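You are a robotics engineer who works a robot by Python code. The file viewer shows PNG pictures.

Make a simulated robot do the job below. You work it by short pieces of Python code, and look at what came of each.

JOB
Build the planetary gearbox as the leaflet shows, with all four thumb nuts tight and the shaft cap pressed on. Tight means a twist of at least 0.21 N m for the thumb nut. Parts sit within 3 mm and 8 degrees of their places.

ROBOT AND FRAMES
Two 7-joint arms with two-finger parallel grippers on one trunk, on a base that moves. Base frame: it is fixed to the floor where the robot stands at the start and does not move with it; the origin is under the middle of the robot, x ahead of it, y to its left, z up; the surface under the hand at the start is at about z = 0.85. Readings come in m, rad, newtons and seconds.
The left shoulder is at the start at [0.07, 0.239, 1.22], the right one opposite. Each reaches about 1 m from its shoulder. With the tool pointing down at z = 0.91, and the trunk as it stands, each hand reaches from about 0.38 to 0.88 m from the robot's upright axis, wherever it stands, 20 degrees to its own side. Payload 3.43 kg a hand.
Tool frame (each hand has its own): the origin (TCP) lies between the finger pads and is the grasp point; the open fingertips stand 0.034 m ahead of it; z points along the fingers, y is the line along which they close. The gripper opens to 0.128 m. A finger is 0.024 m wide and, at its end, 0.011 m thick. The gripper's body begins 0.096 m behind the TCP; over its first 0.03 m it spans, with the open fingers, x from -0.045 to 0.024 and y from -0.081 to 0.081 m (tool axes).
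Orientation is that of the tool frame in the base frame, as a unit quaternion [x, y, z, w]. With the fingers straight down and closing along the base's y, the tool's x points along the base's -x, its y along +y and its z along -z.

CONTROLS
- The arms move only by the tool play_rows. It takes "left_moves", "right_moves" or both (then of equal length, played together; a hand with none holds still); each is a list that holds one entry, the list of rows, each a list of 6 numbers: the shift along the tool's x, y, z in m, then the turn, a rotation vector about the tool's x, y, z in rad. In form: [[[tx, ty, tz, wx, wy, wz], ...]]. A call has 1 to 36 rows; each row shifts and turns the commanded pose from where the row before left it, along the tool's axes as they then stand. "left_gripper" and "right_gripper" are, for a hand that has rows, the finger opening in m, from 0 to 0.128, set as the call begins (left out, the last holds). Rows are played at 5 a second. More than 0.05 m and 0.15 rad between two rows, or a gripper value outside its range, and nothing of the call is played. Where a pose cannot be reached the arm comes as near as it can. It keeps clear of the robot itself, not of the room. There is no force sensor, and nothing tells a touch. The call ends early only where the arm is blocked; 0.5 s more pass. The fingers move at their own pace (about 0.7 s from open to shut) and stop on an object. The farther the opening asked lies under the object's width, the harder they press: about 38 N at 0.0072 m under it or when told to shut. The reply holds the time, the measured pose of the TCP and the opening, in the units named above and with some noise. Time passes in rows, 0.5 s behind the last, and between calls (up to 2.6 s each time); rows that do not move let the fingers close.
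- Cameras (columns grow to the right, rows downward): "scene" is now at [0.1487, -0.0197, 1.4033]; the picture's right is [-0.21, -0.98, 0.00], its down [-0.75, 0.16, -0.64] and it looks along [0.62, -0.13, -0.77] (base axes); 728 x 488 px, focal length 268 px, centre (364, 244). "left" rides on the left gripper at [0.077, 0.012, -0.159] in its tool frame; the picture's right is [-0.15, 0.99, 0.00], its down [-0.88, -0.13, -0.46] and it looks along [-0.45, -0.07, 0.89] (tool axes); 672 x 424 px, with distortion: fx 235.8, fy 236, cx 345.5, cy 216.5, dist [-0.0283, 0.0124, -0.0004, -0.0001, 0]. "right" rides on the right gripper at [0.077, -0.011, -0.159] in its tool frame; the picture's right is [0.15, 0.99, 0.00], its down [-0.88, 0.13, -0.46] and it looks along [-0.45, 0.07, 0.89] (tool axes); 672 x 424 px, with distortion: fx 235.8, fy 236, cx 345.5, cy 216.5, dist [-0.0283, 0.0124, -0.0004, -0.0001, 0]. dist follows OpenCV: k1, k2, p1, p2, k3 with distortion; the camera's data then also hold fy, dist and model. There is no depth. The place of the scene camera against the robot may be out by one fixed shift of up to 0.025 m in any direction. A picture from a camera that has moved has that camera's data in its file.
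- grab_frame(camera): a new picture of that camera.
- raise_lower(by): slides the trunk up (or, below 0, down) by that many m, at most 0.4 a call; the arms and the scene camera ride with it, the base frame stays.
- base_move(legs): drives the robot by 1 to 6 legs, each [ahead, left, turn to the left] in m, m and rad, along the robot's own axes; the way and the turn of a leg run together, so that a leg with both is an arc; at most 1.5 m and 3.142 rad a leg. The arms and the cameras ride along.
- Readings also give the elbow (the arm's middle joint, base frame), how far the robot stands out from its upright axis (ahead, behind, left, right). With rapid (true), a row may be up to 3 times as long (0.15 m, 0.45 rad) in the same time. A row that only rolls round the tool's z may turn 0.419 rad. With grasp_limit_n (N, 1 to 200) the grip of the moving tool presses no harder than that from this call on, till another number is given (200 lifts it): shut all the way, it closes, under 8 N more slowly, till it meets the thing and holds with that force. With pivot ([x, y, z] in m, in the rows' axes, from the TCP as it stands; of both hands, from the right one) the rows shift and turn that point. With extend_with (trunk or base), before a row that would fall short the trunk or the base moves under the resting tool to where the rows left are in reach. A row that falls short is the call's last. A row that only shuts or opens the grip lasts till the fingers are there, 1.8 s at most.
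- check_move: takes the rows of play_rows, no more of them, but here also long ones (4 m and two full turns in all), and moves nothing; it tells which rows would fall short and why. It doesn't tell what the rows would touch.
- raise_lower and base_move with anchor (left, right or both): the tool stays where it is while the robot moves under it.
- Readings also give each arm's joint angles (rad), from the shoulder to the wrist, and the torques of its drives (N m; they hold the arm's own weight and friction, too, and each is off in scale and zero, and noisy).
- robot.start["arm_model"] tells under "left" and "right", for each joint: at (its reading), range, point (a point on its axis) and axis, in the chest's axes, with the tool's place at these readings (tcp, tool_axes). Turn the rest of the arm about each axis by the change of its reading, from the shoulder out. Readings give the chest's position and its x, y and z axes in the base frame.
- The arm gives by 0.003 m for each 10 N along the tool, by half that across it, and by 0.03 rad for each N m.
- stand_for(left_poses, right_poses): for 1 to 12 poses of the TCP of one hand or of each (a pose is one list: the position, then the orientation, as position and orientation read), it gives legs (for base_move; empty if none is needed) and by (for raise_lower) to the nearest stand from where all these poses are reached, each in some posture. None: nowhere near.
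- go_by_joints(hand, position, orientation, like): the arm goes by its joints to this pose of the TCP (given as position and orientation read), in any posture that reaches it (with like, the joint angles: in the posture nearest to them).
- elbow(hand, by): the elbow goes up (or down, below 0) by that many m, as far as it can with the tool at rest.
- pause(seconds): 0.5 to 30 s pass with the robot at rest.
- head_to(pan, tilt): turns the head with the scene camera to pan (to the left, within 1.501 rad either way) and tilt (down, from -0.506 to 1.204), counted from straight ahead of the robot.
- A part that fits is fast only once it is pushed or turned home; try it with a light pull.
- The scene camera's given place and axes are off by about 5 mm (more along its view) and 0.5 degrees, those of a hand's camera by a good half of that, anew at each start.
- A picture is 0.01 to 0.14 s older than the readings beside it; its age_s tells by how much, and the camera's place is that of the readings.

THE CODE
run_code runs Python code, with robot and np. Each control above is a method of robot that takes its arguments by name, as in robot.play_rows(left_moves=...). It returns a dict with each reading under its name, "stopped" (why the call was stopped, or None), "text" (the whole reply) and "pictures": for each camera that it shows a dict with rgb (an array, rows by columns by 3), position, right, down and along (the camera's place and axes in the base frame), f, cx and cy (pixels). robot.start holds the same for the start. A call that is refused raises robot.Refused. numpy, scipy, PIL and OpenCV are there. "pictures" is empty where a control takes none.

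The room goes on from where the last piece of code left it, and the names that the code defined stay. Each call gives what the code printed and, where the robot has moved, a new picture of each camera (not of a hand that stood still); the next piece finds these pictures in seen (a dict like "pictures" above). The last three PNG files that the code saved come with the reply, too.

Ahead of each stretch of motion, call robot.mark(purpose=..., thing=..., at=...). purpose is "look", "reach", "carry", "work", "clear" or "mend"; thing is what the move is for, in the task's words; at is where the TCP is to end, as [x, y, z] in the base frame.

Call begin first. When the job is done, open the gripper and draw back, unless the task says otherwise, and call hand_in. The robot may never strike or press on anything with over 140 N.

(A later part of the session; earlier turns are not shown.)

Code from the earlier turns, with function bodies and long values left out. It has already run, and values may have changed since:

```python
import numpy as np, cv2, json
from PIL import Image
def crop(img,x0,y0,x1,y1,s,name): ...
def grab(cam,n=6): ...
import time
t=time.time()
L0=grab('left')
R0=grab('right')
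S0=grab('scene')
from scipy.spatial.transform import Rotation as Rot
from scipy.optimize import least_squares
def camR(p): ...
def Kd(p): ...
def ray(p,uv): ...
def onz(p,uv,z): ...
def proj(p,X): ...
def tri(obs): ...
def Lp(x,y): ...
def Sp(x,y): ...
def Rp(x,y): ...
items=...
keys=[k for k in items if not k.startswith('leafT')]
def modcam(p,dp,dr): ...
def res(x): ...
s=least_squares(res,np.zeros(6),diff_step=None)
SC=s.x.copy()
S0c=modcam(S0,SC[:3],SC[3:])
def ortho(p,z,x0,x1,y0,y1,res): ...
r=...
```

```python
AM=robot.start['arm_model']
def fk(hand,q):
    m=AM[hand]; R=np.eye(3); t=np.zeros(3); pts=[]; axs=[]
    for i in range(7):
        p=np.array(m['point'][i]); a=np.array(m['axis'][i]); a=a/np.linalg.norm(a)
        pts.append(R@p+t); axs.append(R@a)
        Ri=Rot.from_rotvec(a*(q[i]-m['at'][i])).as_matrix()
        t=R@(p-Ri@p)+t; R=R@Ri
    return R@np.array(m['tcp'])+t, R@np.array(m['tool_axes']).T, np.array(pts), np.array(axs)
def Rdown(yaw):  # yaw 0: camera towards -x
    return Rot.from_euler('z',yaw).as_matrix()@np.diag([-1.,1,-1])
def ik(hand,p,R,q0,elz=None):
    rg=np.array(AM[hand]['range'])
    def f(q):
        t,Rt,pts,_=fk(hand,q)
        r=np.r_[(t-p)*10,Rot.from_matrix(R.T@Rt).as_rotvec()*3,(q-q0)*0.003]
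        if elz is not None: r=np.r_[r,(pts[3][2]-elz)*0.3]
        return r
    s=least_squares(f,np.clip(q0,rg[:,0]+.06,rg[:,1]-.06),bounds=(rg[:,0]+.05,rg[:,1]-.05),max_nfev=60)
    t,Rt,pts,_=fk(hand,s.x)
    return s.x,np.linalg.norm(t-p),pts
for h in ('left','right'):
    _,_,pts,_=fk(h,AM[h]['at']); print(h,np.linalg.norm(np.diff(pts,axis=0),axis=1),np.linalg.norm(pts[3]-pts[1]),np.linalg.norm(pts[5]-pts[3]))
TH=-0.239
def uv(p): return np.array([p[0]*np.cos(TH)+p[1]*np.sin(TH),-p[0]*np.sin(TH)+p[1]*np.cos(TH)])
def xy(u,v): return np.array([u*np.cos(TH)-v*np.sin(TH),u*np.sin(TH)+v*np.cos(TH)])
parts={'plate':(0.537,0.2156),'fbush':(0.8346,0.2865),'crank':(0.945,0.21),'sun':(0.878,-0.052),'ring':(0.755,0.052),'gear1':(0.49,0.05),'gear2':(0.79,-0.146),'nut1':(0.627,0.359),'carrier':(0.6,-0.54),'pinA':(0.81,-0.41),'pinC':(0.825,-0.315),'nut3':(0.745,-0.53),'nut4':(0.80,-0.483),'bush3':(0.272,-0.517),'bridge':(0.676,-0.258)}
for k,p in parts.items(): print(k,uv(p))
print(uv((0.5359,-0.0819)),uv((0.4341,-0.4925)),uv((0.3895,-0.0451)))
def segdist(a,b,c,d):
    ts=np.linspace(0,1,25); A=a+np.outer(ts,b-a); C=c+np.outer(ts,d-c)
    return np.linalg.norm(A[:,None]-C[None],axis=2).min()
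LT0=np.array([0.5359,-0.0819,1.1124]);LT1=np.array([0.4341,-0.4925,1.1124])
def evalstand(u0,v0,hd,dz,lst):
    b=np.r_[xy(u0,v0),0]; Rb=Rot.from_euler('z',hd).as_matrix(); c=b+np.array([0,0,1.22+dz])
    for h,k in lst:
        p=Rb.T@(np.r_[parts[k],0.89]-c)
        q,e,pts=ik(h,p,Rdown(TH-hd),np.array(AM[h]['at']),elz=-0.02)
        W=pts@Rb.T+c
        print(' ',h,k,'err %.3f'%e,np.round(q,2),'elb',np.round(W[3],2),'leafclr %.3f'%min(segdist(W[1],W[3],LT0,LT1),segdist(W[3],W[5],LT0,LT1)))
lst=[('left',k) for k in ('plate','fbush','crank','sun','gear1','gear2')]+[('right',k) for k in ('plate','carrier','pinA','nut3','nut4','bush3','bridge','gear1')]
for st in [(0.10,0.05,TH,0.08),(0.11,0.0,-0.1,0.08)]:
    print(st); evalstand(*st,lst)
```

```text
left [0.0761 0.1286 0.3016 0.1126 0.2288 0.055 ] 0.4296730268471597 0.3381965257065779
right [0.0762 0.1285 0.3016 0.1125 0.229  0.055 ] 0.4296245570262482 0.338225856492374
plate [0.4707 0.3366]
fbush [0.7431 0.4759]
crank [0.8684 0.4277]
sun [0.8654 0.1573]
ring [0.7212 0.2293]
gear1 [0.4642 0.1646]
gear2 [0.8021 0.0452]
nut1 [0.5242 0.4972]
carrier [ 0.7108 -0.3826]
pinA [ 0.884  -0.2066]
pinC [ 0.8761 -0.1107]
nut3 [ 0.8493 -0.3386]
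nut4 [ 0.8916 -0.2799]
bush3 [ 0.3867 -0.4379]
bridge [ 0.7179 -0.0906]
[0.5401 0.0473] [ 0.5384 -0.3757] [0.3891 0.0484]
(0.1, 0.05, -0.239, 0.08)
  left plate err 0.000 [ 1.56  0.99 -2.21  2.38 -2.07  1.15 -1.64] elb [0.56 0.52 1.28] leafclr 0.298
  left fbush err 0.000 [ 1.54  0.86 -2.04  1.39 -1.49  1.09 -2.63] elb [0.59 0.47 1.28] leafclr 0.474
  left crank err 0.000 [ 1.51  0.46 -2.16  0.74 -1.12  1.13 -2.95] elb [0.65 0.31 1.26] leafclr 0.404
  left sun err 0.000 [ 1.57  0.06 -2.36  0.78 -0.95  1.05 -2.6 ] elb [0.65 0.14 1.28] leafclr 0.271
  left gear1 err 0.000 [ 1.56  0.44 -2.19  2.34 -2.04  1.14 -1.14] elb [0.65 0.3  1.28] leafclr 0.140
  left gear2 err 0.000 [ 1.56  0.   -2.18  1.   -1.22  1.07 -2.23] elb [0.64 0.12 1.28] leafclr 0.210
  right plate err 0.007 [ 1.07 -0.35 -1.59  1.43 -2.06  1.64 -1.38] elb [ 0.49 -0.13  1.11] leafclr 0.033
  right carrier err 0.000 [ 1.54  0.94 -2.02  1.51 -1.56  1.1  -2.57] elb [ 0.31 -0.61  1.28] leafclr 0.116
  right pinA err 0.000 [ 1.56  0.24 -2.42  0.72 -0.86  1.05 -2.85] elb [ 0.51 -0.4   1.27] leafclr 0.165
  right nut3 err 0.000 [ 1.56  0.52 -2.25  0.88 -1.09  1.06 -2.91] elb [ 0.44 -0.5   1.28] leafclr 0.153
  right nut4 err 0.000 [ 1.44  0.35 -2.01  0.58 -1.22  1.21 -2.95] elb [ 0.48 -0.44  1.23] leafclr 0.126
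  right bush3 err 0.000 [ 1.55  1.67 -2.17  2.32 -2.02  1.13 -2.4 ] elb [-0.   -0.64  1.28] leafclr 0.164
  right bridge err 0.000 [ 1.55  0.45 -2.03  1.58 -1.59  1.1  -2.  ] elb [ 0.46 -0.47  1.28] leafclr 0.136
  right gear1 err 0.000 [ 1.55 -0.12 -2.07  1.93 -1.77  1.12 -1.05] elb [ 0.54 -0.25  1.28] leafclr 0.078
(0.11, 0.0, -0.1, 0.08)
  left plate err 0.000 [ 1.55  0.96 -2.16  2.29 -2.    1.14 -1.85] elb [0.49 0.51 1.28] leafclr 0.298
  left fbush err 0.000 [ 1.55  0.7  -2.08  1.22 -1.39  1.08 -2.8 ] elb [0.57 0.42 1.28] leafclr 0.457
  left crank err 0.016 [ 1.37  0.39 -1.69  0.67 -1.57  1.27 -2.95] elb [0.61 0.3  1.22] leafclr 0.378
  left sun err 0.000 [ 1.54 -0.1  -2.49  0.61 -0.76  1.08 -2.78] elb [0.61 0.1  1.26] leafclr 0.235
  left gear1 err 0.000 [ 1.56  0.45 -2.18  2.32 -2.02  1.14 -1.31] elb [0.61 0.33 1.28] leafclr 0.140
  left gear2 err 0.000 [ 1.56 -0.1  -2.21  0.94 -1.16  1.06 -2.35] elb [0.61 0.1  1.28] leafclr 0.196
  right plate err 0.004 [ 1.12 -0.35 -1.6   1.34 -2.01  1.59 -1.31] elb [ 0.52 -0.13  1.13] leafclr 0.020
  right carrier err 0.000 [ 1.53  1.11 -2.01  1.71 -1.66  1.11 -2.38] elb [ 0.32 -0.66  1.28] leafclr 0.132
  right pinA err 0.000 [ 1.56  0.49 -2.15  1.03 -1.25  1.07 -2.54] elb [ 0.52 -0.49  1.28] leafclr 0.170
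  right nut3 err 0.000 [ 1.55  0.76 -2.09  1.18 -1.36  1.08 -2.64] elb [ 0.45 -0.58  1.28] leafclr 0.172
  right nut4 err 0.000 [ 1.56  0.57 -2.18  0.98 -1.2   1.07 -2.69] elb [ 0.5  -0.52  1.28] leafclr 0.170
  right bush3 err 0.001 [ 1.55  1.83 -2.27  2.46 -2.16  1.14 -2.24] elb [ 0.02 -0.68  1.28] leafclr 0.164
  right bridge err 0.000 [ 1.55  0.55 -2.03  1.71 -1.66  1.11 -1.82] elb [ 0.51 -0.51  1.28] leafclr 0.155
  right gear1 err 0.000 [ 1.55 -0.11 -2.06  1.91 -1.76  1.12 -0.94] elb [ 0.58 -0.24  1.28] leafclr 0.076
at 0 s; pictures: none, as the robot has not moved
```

```python
def score(u0,v0,hd,dz):
    b=np.r_[xy(u0,v0),0]; Rb=Rot.from_euler('z',hd).as_matrix(); c=b+np.array([0,0,1.22+dz])
    out={}
    for h,k in [('left','crank'),('left','sun'),('left','plate'),('right','sun'),('right','nut4'),('right','nut3'),('right','pinA'),('right','plate'),('right','bush3')]:
        p=Rb.T@(np.r_[parts[k],0.885+0.236]-c); sh=np.array([0.065,0.239*(1 if h=='left' else -1),0])
        d=p-sh; out[h[0]+k]=(round(np.linalg.norm(d),3),int(np.degrees(np.arctan2(d[1],d[0]))))
    return out
for st in [(0.11,0.05,0.0,0.05),(0.11,0.05,0.15,0.05),(0.11,0.12,0.0,0.05),(0.11,0.18,0.0,0.05),(0.11,0.18,-0.1,0.05),(0.11,0.15,0.1,0.05),(0.13,0.15,0.0,0.05)]:
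    print(st,score(*st))
lst=[('left',k) for k in ('plate','fbush','crank','sun','ring')]+[('right',k) for k in ('plate','carrier','pinA','nut3','nut4','bush3','bridge','gear1','sun')]
for st in [(0.11,0.12,0.0,0.08),(0.11,0.15,-0.05,0.08)]:
    print(st); evalstand(*st,lst)
qd=lambda yaw:list(Rot.from_matrix(Rdown(yaw)).as_quat())
try:
    r=robot.stand_for(left_poses=[list(parts[k])+[0.89]+qd(TH) for k in ('plate','fbush','crank','ring')],right_poses=[list(parts[k])+[0.89]+qd(TH) for k in ('plate','carrier','pinA','nut3','nut4','bush3','sun')]); print(r['text'])
except Exception as e: print(e)
```

```text
(0.11, 0.05, 0.0, 0.05) {'lcrank': (np.float64(0.777), -3), 'lsun': (np.float64(0.776), -24), 'lplate': (np.float64(0.386), -7), 'rsun': (np.float64(0.729), 13), 'rnut4': (np.float64(0.688), -23), 'rnut3': (np.float64(0.66), -29), 'rpinA': (np.float64(0.672), -17), 'rplate': (np.float64(0.578), 50), 'rbush3': (np.float64(0.347), -73)}
(0.11, 0.05, 0.15, 0.05) {'lcrank': (np.float64(0.814), -12), 'lsun': (np.float64(0.812), -32), 'lplate': (np.float64(0.421), -16), 'rsun': (np.float64(0.693), 4), 'rnut4': (np.float64(0.662), -34), 'rnut3': (np.float64(0.637), -40), 'rpinA': (np.float64(0.644), -27), 'rplate': (np.float64(0.547), 44), 'rbush3': (np.float64(0.351), -88)}
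(0.11, 0.12, 0.0, 0.05) {'lcrank': (np.float64(0.769), -9), 'lsun': (np.float64(0.792), -29), 'lplate': (np.float64(0.385), -18), 'rsun': (np.float64(0.701), 8), 'rnut4': (np.float64(0.703), -29), 'rnut3': (np.float64(0.682), -35), 'rpinA': (np.float64(0.68), -23), 'rplate': (np.float64(0.518), 47), 'rbush3': (np.float64(0.404), -78)}
(0.11, 0.18, 0.0, 0.05) {'lcrank': (np.float64(0.766), -13), 'lsun': (np.float64(0.81), -33), 'lplate': (np.float64(0.395), -28), 'rsun': (np.float64(0.681), 3), 'rnut4': (np.float64(0.721), -33), 'rnut3': (np.float64(0.705), -39), 'rpinA': (np.float64(0.692), -28), 'rplate': (np.float64(0.469), 43), 'rbush3': (np.float64(0.456), -82)}
(0.11, 0.18, -0.1, 0.05) {'lcrank': (np.float64(0.742), -7), 'lsun': (np.float64(0.786), -28), 'lplate': (np.float64(0.372), -23), 'rsun': (np.float64(0.705), 9), 'rnut4': (np.float64(0.738), -26), 'rnut3': (np.float64(0.72), -32), 'rpinA': (np.float64(0.711), -21), 'rplate': (np.float64(0.489), 47), 'rbush3': (np.float64(0.455), -73)}
(0.11, 0.15, 0.1, 0.05) {'lcrank': (np.float64(0.791), -17), 'lsun': (np.float64(0.823), -36), 'lplate': (np.float64(0.412), -28), 'rsun': (np.float64(0.667), 0), 'rnut4': (np.float64(0.696), -38), 'rnut3': (np.float64(0.679), -44), 'rpinA': (np.float64(0.668), -32), 'rplate': (np.float64(0.472), 41), 'rbush3': (np.float64(0.434), -89)}
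(0.13, 0.15, 0.0, 0.05) {'lcrank': (np.float64(0.747), -11), 'lsun': (np.float64(0.782), -31), 'lplate': (np.float64(0.371), -24), 'rsun': (np.float64(0.672), 6), 'rnut4': (np.float64(0.693), -32), 'rnut3': (np.float64(0.675), -38), 'rpinA': (np.float64(0.666), -26), 'rplate': (np.float64(0.483), 47), 'rbush3': (np.float64(0.423), -83)}
(0.11, 0.12, 0.0, 0.08)
  left plate err 0.000 [ 1.56  0.5  -2.15  2.25 -1.97  1.14 -1.54] elb [0.59 0.51 1.28] leafclr 0.298
  left fbush err 0.000 [ 1.55  0.42 -2.07  1.26 -1.41  1.08 -2.58] elb [0.6  0.48 1.28] leafclr 0.474
  left crank err 0.008 [ 1.36  0.04 -1.69  0.44 -1.55  1.31 -2.95] elb [0.62 0.31 1.21] leafclr 0.410
  left sun err 0.020 [ 1.31 -0.35 -1.58  0.33 -1.73  1.32 -2.68] elb [0.58 0.15 1.2 ] leafclr 0.227
  left ring err 0.000 [ 1.55  0.06 -2.07  1.33 -1.46  1.09 -2.13] elb [0.63 0.33 1.28] leafclr 0.257
  right plate err 0.000 [ 1.55 -0.11 -2.05  1.82 -1.71  1.11 -0.94] elb [ 0.62 -0.07  1.28] leafclr 0.165
  right carrier err 0.000 [ 1.46  1.41 -1.93  1.59 -1.6   1.1  -2.71] elb [ 0.3  -0.57  1.28] leafclr 0.105
  right pinA err 0.000 [ 1.55  0.83 -2.11  1.11 -1.32  1.08 -2.68] elb [ 0.51 -0.45  1.28] leafclr 0.170
  right nut3 err 0.000 [ 1.54  1.03 -2.11  1.1  -1.31  1.08 -2.89] elb [ 0.44 -0.5   1.28] leafclr 0.154
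  right nut4 err 0.000 [ 1.55  0.86 -2.18  0.97 -1.2   1.07 -2.89] elb [ 0.5  -0.46  1.28] leafclr 0.169
  right bush3 err 0.000 [ 1.58  2.2  -2.14  2.2  -1.93  1.13 -2.82] elb [-0.03 -0.51  1.28] leafclr 0.164
  right bridge err 0.000 [ 1.54  0.95 -2.03  1.85 -1.73  1.11 -1.96] elb [ 0.47 -0.48  1.28] leafclr 0.139
  right gear1 err 0.000 [ 1.56  0.23 -2.16  2.27 -1.98  1.14 -0.77] elb [ 0.62 -0.22  1.28] leafclr 0.077
  right sun err 0.000 [ 1.56  0.22 -2.18  0.98 -1.21  1.07 -2.23] elb [ 0.62 -0.22  1.28] leafclr 0.172
(0.11, 0.15, -0.05, 0.08)
  left plate err 0.000 [ 1.56  0.47 -2.16  2.28 -1.99  1.14 -1.43] elb [0.62 0.5  1.28] leafclr 0.298
  left fbush err 0.000 [ 1.55  0.46 -2.06  1.34 -1.46  1.09 -2.48] elb [0.62 0.5  1.28] leafclr 0.474
  left crank err 0.000 [ 1.45  0.02 -2.18  0.46 -1.06  1.2  -2.95] elb [0.64 0.32 1.23] leafclr 0.424
  left sun err 0.018 [ 1.31 -0.35 -1.58  0.31 -1.72  1.32 -2.65] elb [0.59 0.16 1.2 ] leafclr 0.235
  left ring err 0.000 [ 1.55  0.07 -2.06  1.35 -1.47  1.09 -2.06] elb [0.65 0.33 1.28] leafclr 0.257
  right plate err 0.000 [ 1.55 -0.1  -2.06  1.87 -1.74  1.11 -0.94] elb [ 0.62 -0.07  1.28] leafclr 0.165
  right carrier err 0.000 [ 1.49  1.35 -1.97  1.5  -1.56  1.1  -2.8 ] elb [ 0.3  -0.54  1.28] leafclr 0.099
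  right pinA err 0.000 [ 1.55  0.77 -2.15  1.02 -1.24  1.07 -2.78] elb [ 0.51 -0.42  1.28] leafclr 0.169
  right nut3 err 0.001 [ 1.31  1.   -1.65  1.   -1.53  1.24 -2.95] elb [ 0.43 -0.48  1.23] leafclr 0.111
  right nut4 err 0.000 [ 1.39  0.84 -1.82  0.85 -1.41  1.21 -2.95] elb [ 0.48 -0.43  1.24] leafclr 0.131
  right bush3 err 0.000 [ 1.58  2.13 -2.12  2.12 -1.88  1.12 -2.89] elb [-0.03 -0.49  1.28] leafclr 0.164
  right bridge err 0.000 [ 1.54  0.94 -2.03  1.81 -1.71  1.11 -2.04] elb [ 0.46 -0.46  1.28] leafclr 0.132
  right gear1 err 0.000 [ 1.56  0.26 -2.17  2.29 -2.    1.14 -0.82] elb [ 0.61 -0.23  1.28] leafclr 0.076
  right sun err 0.000 [ 1.56  0.2  -2.19  0.97 -1.2   1.07 -2.28] elb [ 0.62 -0.2   1.28] leafclr 0.172
legs: [[0.3, 0.0, 0.0]]
by: 0.2
at 0 s; pictures: scene
```

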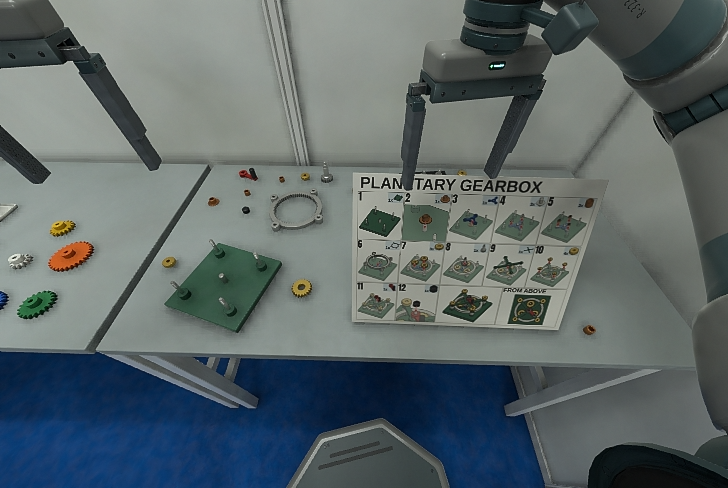

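```python
for nm,p in [('Lleg',(252,404)),('Lleg2',(232,378)),('Rleg',(508,412))]: print(nm,onz(S0c,p,0.0),uv(onz(S0c,p,0.0)))
for p in [(319,434),(383,419),(444,461),(448,487),(288,487)]: print(onz(S0c,p,0.25),onz(S0c,p,0.35))
robot.mark(purpose='look',thing='base plate and table edge',at=[0.54,0.266,1.2])
r=robot.head_to(pan=0.1,tilt=1.1); print(r['text'])
```

```text
Lleg [0.4636 0.4181 0.    ] [0.3515 0.5159]
Lleg2 [0.5929 0.5154 0.    ] [0.454  0.6411]
Rleg [ 0.1994 -0.688   0.    ] [ 0.3566 -0.6213]
[0.269  0.1087 0.25  ] [0.2597 0.0974 0.35  ]
[ 0.2657 -0.1186  0.25  ] [ 0.2567 -0.1099  0.35  ]
[ 0.1113 -0.286   0.25  ] [ 0.1159 -0.2625  0.35  ]
[ 0.049  -0.2735  0.25  ] [ 0.0591 -0.2511  0.35  ]
[0.1532 0.2177 0.25  ] [0.1541 0.1968 0.35  ]
time_s: 1.2
left_position: [0.5401, 0.2669, 1.1995]
left_orientation: [0.0, 1.0, 0.0, 0.0]
left_opening: 0.1283
left_joint angles: [1.742, 0.805, -1.189, 1.861, -1.292, 2.011, -2.0]
left_joint torques: [22.97, -0.87, 7.57, -1.13, 0.01, 0.07, 0.03]
left_elbow: [0.3822, 0.5278, 1.2883]
right_position: [0.4721, -0.223, 1.1598]
right_orientation: [-0.001, 1.0, 0.0, 0.0]
right_opening: 0.1281
right_joint angles: [1.599, 0.766, -1.051, 2.128, -1.248, 2.011, -1.702]
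right_joint torques: [21.63, 0.79, 10.48, -1.8, 0.17, 0.21, -0.4]
right_elbow: [0.3967, -0.5169, 1.2438]
trunk travel left (down, up): [-0.7, 0.24]
robot x, y, heading: [-0.0009, -0.0019, 0.002]
stands out: [0.595, 0.299, 0.609, 0.598]
chest position: [0.0051, -0.0006, 1.2201]
chest axes: [[1.0, 0.0, -0.004], [0.0, 1.0, -0.0001], [0.004, 0.0001, 1.0]]
head pan, tilt: [0.098, 1.1]
at 1 s; pictures: scene
```

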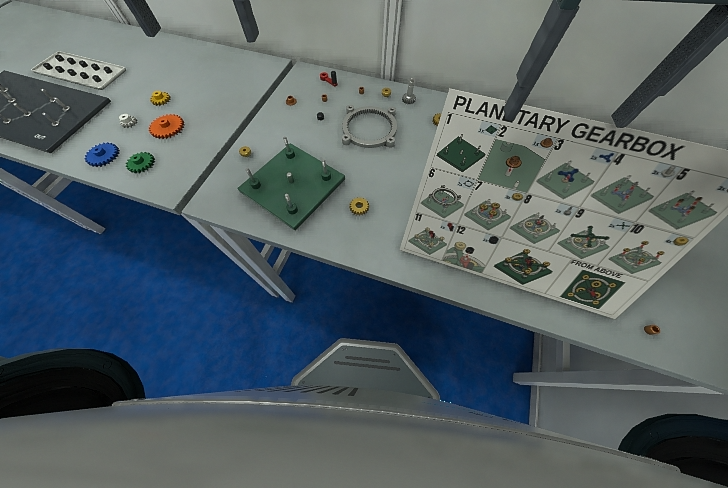

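```python
DB={'L0':L0,'R0':R0,'S0':S0}
DB['S1']=grab('scene',3)
robot.mark(purpose='reach',thing='flanged bush (stand at the table)',at=[0.70,0.335,1.28])
r=robot.raise_lower(by=0.08); print(r['text'])
DB['L1']=grab('left',3); DB['R1']=grab('right',3)
r=robot.base_move(legs=[[0.150,0.095,-0.05]]); print(r['text']); LAST=r
DB['L2']=grab('left',4); DB['R2']=grab('right',4); DB['S2']=grab('scene',4)
for k in ('L1','R1','L2','R2','S2'): print(k,DB[k]['position'],DB[k]['along'],DB[k]['right'])
```

```text
time_s: 2.9
left_position: [0.5405, 0.266, 1.2795]
left_orientation: [0.0, 1.0, 0.0, 0.0]
left_opening: 0.1283
left_joint angles: [1.744, 0.805, -1.192, 1.862, -1.29, 2.009, -1.997]
left_joint torques: [23.34, -1.72, 7.61, -1.35, 0.08, 0.15, 0.03]
left_elbow: [0.3846, 0.5301, 1.3675]
right_position: [0.4733, -0.2212, 1.2395]
right_orientation: [-0.001, 1.0, 0.0, 0.0]
right_opening: 0.1281
right_joint angles: [1.599, 0.766, -1.051, 2.129, -1.248, 2.011, -1.702]
right_joint torques: [21.87, -0.59, 10.79, -2.12, 0.21, 0.34, -0.34]
right_elbow: [0.4005, -0.5179, 1.3239]
trunk travel left (down, up): [-0.78, 0.16]
robot x, y, heading: [-0.0009, -0.0019, 0.002]
stands out: [0.594, 0.299, 0.609, 0.598]
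chest position: [0.0053, -0.0002, 1.2989]
chest axes: [[1.0, 0.0, -0.0042], [0.0, 1.0, -0.0001], [0.0042, 0.0001, 1.0]]
head pan, tilt: [0.098, 1.1]
time_s: 5.3
left_position: [0.7031, 0.3282, 1.2807]
left_orientation: [0.027, 1.0, 0.0, -0.001]
left_opening: 0.1283
left_joint angles: [1.745, 0.805, -1.19, 1.864, -1.288, 2.009, -1.997]
left_joint torques: [22.09, -1.56, 7.44, -1.61, -0.08, -0.02, -0.05]
left_elbow: [0.5577, 0.5952, 1.3696]
right_position: [0.6094, -0.157, 1.2395]
right_orientation: [0.026, 1.0, 0.0, 0.0]
right_opening: 0.1281
right_joint angles: [1.599, 0.766, -1.051, 2.129, -1.248, 2.011, -1.702]
right_joint torques: [20.77, 0.56, 10.21, -2.31, 0.03, 0.09, -0.45]
right_elbow: [0.5199, -0.445, 1.3264]
trunk travel left (down, up): [-0.78, 0.16]
robot x, y, heading: [0.1536, 0.0936, -0.048]
stands out: [0.593, 0.299, 0.609, 0.598]
chest position: [0.1552, 0.0906, 1.2988]
chest axes: [[0.9986, -0.052, -0.0033], [0.052, 0.9986, 0.0001], [0.0033, -0.0003, 1.0]]
head pan, tilt: [0.098, 1.1]
L1 [0.4638 0.2782 1.4391] [ 0.4499 -0.0682 -0.8905] [ 0.1477  0.989  -0.0013]
R1 [ 0.3967 -0.234   1.398 ] [ 0.4483  0.0672 -0.8913] [-0.147   0.9892  0.0006]
L2 [0.6271 0.3437 1.4399] [ 0.4447 -0.09   -0.8912] [ 0.198   0.9802 -0.0003]
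R2 [ 0.5309 -0.1652  1.3983] [ 0.4527  0.0429 -0.8906] [-0.0962  0.9954 -0.0009]
S2 [0.281  0.0915 1.4637] [ 0.4502  0.0212 -0.8927] [ 0.0461 -0.9989 -0.0004]
at 5 s; pictures: scene, right, left
```

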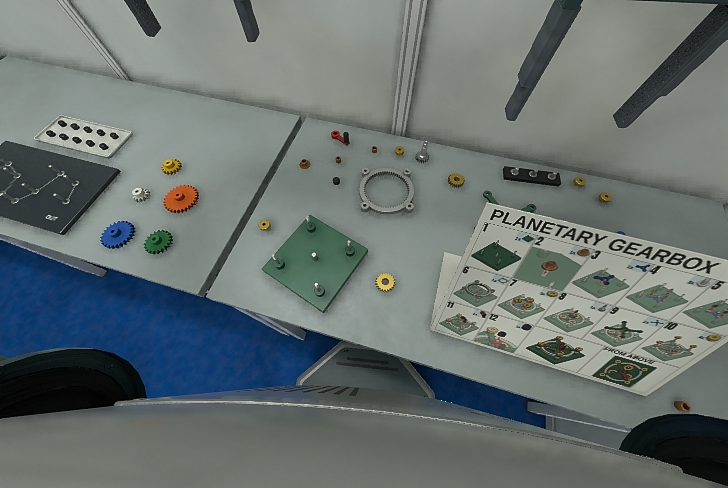

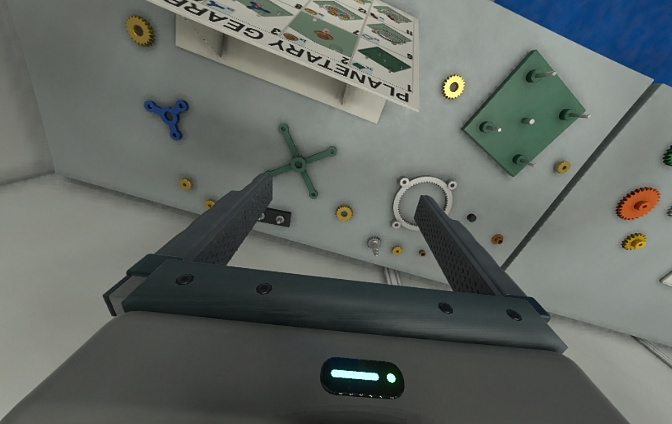

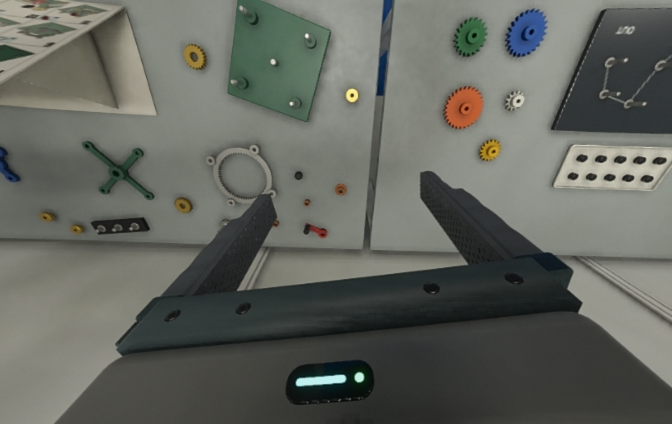

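```python
L2,R2,S2=DB['L2'],DB['R2'],modcam(DB['S2'],np.array([0.015,0,-0.0186]),SC[3:])
for k,o in {'gear1':[(L2,(194.5,56.5)),(R2,(454,86.5))],'gear2':[(L2,(183,205)),(R2,(344,213))],'post':[(L2,(274.5,62)),(R2,(533,121))],'fbush':[(L2,(341,190)),(R2,(497.5,240))],'nut1':[(L2,(352,95.5)),(R2,(563.5,167))],'cap':[(L2,(298.5,175)),(R2,(471.5,217.5))],'nut3':[(L2,(47,217)),(R2,(185,184))],'bridge':[(L2,(118,171)),(R2,(298,163))]}.items(): print(k,*tri(o))
print('gear3',onz(R2,(139.5,31),0.858),'carrier',onz(R2,(169,117),0.858),'fb',onz(L2,(341,190),0.862),onz(L0,Lp(1297,686),0.862))
# wall base/back edge
for p in [(20,238),(200,245),(360,249)]: print(uv(onz(L2,p,0.85)))
crop(L2['rgb'],0,0,400,290,3.5,'a.png'); crop(R2['rgb'],100,0,600,300,3,'b.png')
class Hand:
    def __init__(s,name,rd):
        s.n=name; s.p=np.array(rd[name+'_position'],float); s.R=Rot.from_quat(rd[name+'_orientation']).as_matrix(); s.g=0.128
H={'left':Hand('left',LAST),'right':Hand('right',LAST)}
# best guess of commanded orientation: straight down at the base heading
hd=-0.05
for h in H.values(): h.R=Rdown(-0.051)
def yaw_of(R): return np.arctan2(-R[1,0],-R[0,0])
def rows_from(p0,R0_,poses):
    rows=[];p=p0.copy();R=R0_.copy()
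    for pn,Rn in poses:
        rows.append([float(x) for x in np.r_[R.T@(pn-p),Rot.from_matrix(R.T@Rn).as_rotvec()]]); p,R=np.array(pn,float),Rn
    return rows
def path(hand,wps,yaw=None,step=0.035,astep=0.13,rnd=0.04,nmin=1,ease=True,tilt=None,yspan=(0,1),n=None):
    """flowing path through waypoints (rounded corners), yaw turned on the way"""
    h=H[hand]; P=[h.p.copy()]+[np.array(w,float) for w in wps]
    pts=[P[0]]
    for i in range(1,len(P)-1):
        a,b,c=P[i-1],P[i],P[i+1]; la=np.linalg.norm(b-a); lc=np.linalg.norm(c-b)
        if la<1e-6 or lc<1e-6: pts.append(b); continue
        s=b+(a-b)*min(rnd/la,0.5); e=b+(c-b)*min(rnd/lc,0.5)
        for t in np.linspace(0,1,9): pts.append((1-t)**2*s+2*t*(1-t)*b+t*t*e)
    pts.append(P[-1]); pts=np.array(pts); d=np.r_[0,np.cumsum(np.linalg.norm(np.diff(pts,axis=0),axis=1)+1e-9)]
    y0=h.yaw; y1=y0 if yaw is None else yaw
    T0=h.R@Rdown(y0).T; T1=T0 if tilt is None else tilt
    k=1.3 if ease else 1.0
    if n is None: n=int(max(nmin,np.ceil(k*d[-1]/step),np.ceil(k*abs(y1-y0)/astep/(yspan[1]-yspan[0]))))
    t=np.arange(1,n+1)/n
    if ease and n>2:
        tt=np.linspace(0,1,201); v=np.minimum(1,np.minimum(tt,1-tt)/0.22+0.05); cs=np.r_[0,np.cumsum((v[1:]+v[:-1])/2)]; t=np.interp(t,tt,cs/cs[-1])
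    out=[]; dT=Rot.from_matrix(T1@T0.T).as_rotvec()
    for s in t:
        p=np.array([np.interp(s*d[-1],d,pts[:,j]) for j in range(3)])
        f=np.clip((s-yspan[0])/(yspan[1]-yspan[0]),0,1); y=y0+(y1-y0)*f
        out.append((p,Rot.from_rotvec(dT*s).as_matrix()@T0@Rdown(y),y))
    return out
for h in H.values(): h.yaw=-0.051
LOG=[]
def play(left=None,right=None,gl=None,gr=None,quiet=False,**kw):
    global LAST
    pl={k:list(v) for k,v in (('left',left),('right',right)) if v is not None}
    n=max(len(v) for v in pl.values())
    for k in pl: pl[k]+= [pl[k][-1]]*(n-len(pl[k]))
    for i in range(0,n,36):
        a=dict(kw)
        for k,v in pl.items():
            seg=v[i:i+36]; a[k+'_moves']=[rows_from(H[k].p,H[k].R,[(s[0],s[1]) for s in seg])]
            g={'left':gl,'right':gr}[k]
            if g is not None and i==0: a[k+'_gripper']=float(g)
        r=robot.play_rows(**a); LAST=r
        for k,v in pl.items():
            s=v[i:i+36][-1]; H[k].p,H[k].R,H[k].yaw=s[0].copy(),s[1].copy(),s[2]
            g={'left':gl,'right':gr}[k]
            if g is not None: H[k].g=g
            m=np.array(r[k+'_position']); Rm=Rot.from_quat(r[k+'_orientation']).as_matrix()
            e=(m-H[k].p)*1e3; ea=Rot.from_matrix(Rm@H[k].R.T).as_rotvec()*1e3
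            LOG.append((k,r['time_s'],H[k].p.copy(),H[k].yaw,e,ea,r[k+'_opening'],r[k+'_joint angles'],r[k+'_joint torques'],r['chest position']))
            if not quiet: print(k[0],'t%.1f'%r['time_s'],'cmd',np.round(H[k].p,4),'yaw %.3f'%H[k].yaw,'err',np.round(e,1),np.round(ea,0),'op',r[k+'_opening'],'q',np.round(r[k+'_joint angles'],2),'elb',np.round(r[k+'_elbow'],2),'ch %.3f'%r['chest position'][2])
        if r['stopped']: print('STOPPED',r['stopped'],r['text'][:600]); return r
    return r
def stay(hand,n=1): h=H[hand]; return [(h.p.copy(),h.R.copy(),h.yaw)]*n
def check(hand,pl):
    r=robot.check_move(**{hand+'_moves':[rows_from(H[hand].p,H[hand].R,[(s[0],s[1]) for s in pl[:36]])]}); print(r['text'][:500]); return r
def snap(name,cam,n=4):
    p=grab(cam,n); p.pop('raw'); p.pop('rd'); p['cam']=cam
    if cam!='scene':
        p['cmd_p']=H[cam].p.copy(); p['cmd_R']=H[cam].R.copy(); p['op']=LAST[cam+'_opening']; p['mp']=np.array(LAST[cam+'_position']); p['mq']=np.array(LAST[cam+'_orientation']); p['q']=np.array(LAST[cam+'_joint angles'])
    DB[name]=p; return p
check('left',path('left',[[0.80,0.29,1.05],[0.835,0.286,0.96]],yaw=0.0))
```

```text
gear1 [0.49   0.051  0.8587] [array([0.1, 0.3]), array([ 0.1, -0.3])]
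gear2 [ 0.7958 -0.1439  0.8575] [array([-0. ,  0.1]), array([ 0. , -0.1])]
post [0.5369 0.218  0.8886] [array([-0.1, -0.4]), array([-0.2,  0.3])]
fbush [0.8414 0.2881 0.8507] [array([ 0., -0.]), array([-0.,  0.])]
nut1 [0.6263 0.3583 0.859 ] [array([-0. , -0.3]), array([-0.2,  0.2])]
cap [0.779  0.1898 0.8532] [array([0., 0.]), array([ 0., -0.])]
nut3 [ 0.7534 -0.5334  0.8611] [array([-0. ,  0.2]), array([ 0.1, -0.2])]
bridge [ 0.6764 -0.2614  0.8575] [array([0.1, 0.7]), array([ 0.2, -0.8])]
gear3 [ 0.4582 -0.5569  0.858 ] carrier [ 0.6041 -0.5386  0.858 ] fb [0.8374 0.2891 0.862 ] [0.8357 0.2865 0.862 ]
[ 0.9387 -0.4691]
[0.9421 0.0586]
[0.9363 0.5423]
every row is in reach
at 5 s; pictures: scene, a.png, b.png
```

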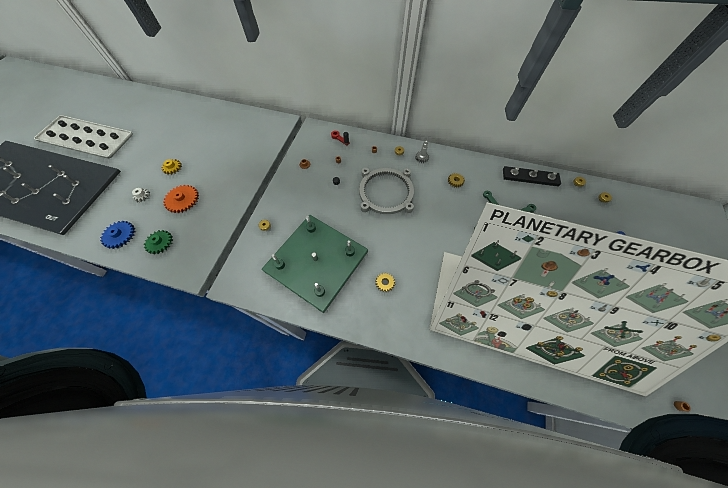

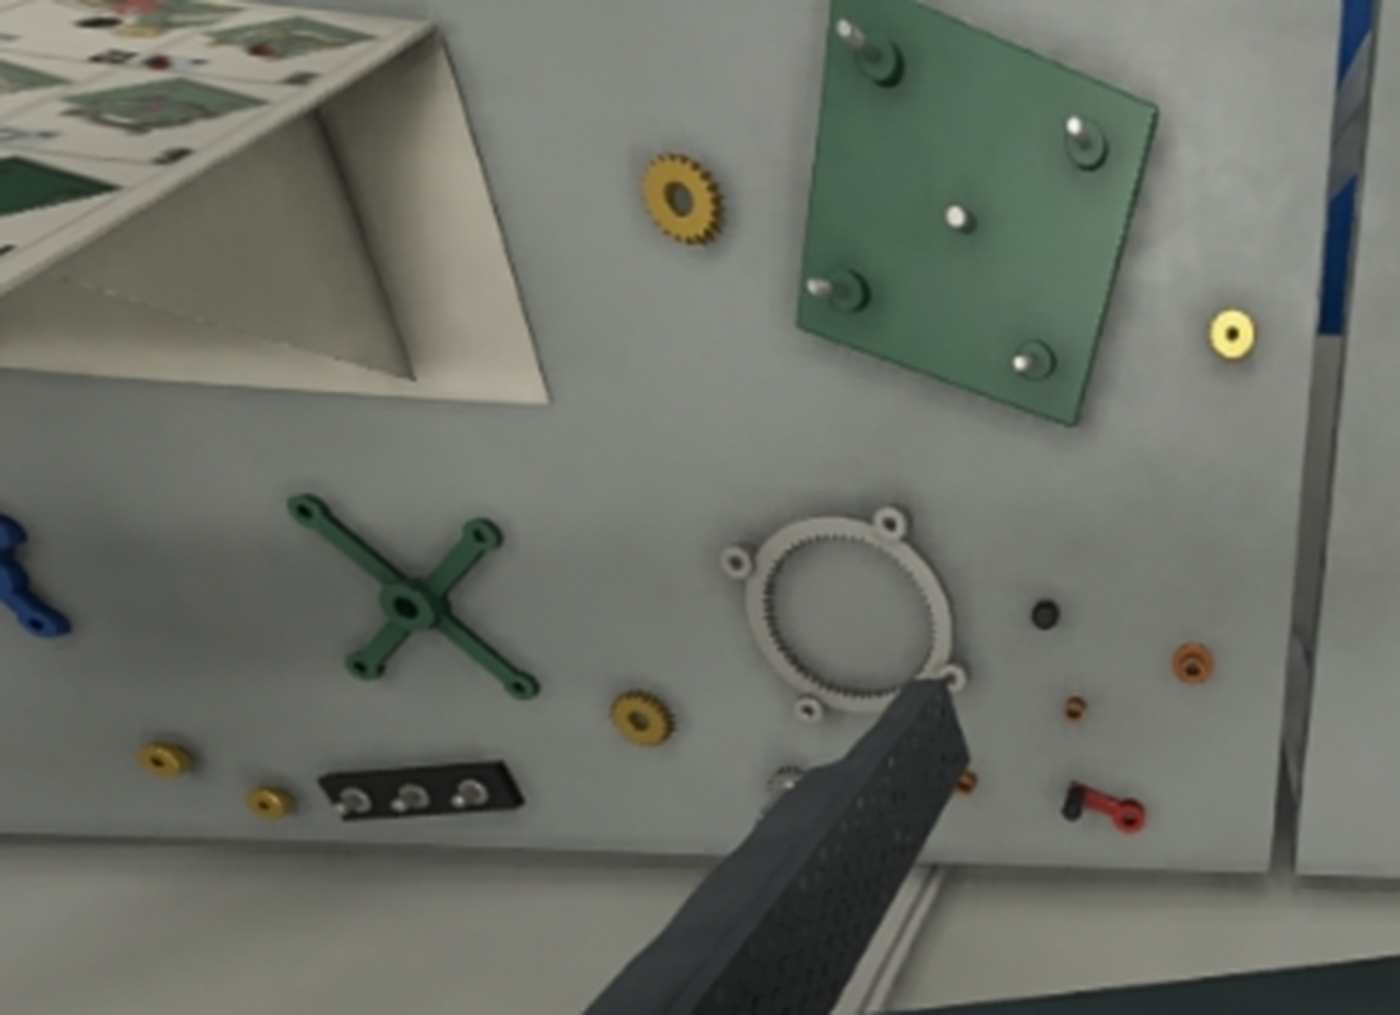

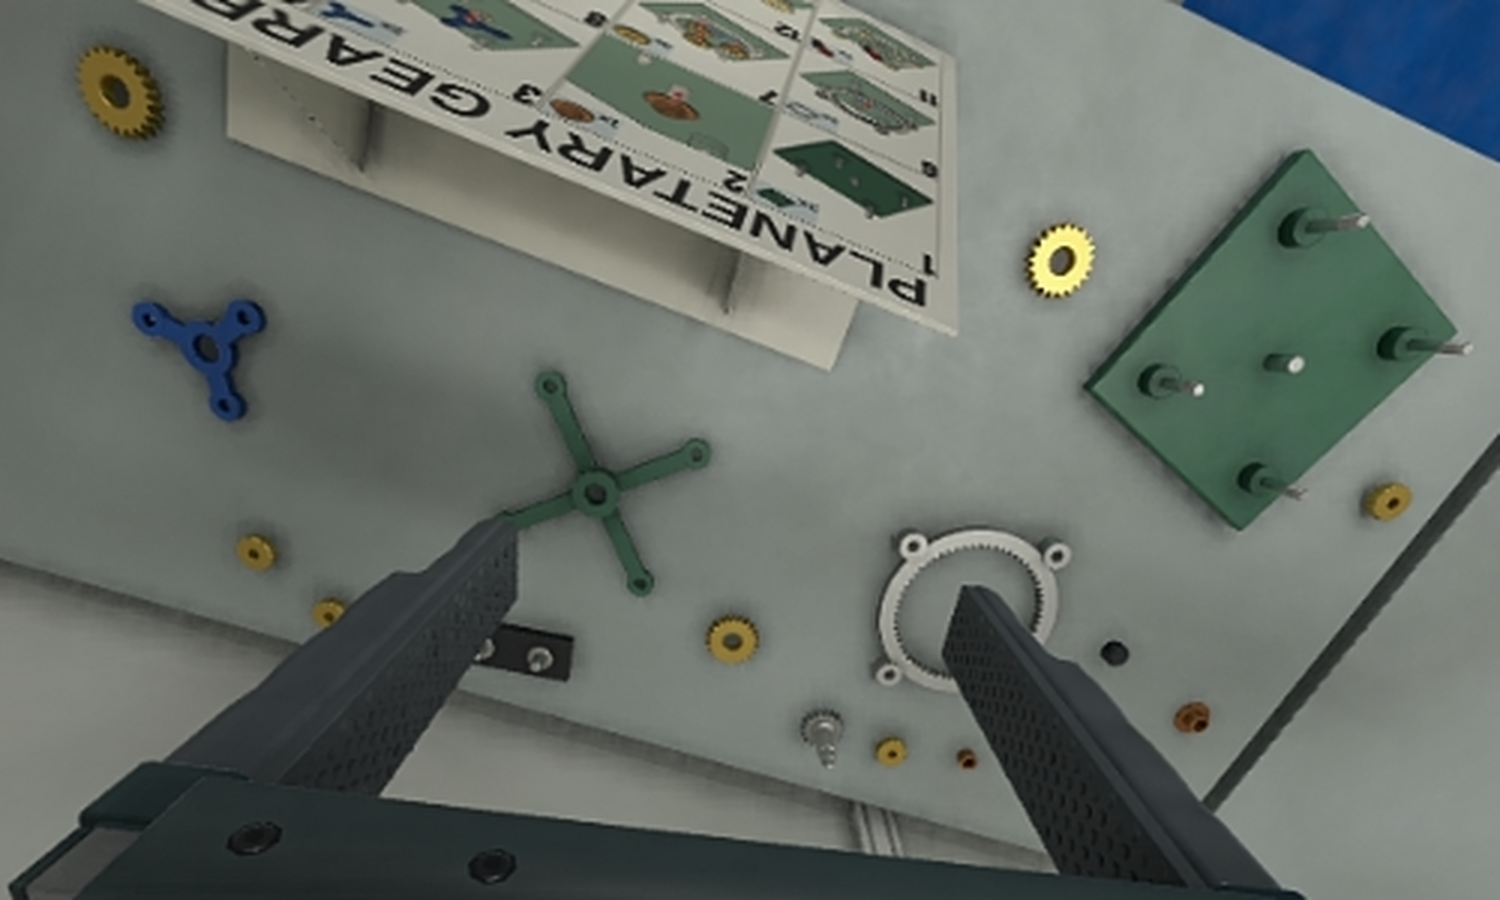

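```python
robot.mark(purpose='reach',thing='flanged bush',at=[0.836,0.287,0.892])
r=play(left=path('left',[[0.82,0.292,1.05],[0.836,0.287,0.945]],yaw=0.0),gl=0.045)
p=snap('L3','left',6); print(p['position'],p['along'],p['right'])
def show(p,c,half,s,name):
    x,y=int(round(c[0])),int(round(c[1])); crop(np.clip(p['rgb'],0,255),x-half[0],y-half[1],x+half[0],y+half[1],s,name); return (x-half[0],y-half[1],s)
print(show(p,(345,180),(60,45),10,'a.png'))
print(show(p,(230,160),(200,150),3,'b.png'))
```

```text
l t9.5 cmd [0.836 0.287 0.945] yaw 0.000 err [-2.7 -0.6 -0.2] [ 0.  0. -2.] op 0.045 q [ 1.38  0.63 -1.58  1.5  -1.72  1.44 -2.22] elb [0.6  0.53 1.23] ch 1.300
[0.7563 0.2976 1.1047] [ 0.4522 -0.0671 -0.8894] [0.1499 0.9887 0.0015]
(285, 135, 10)
(30, 10, 3)
at 10 s; pictures: scene, left, a.png, b.png
```

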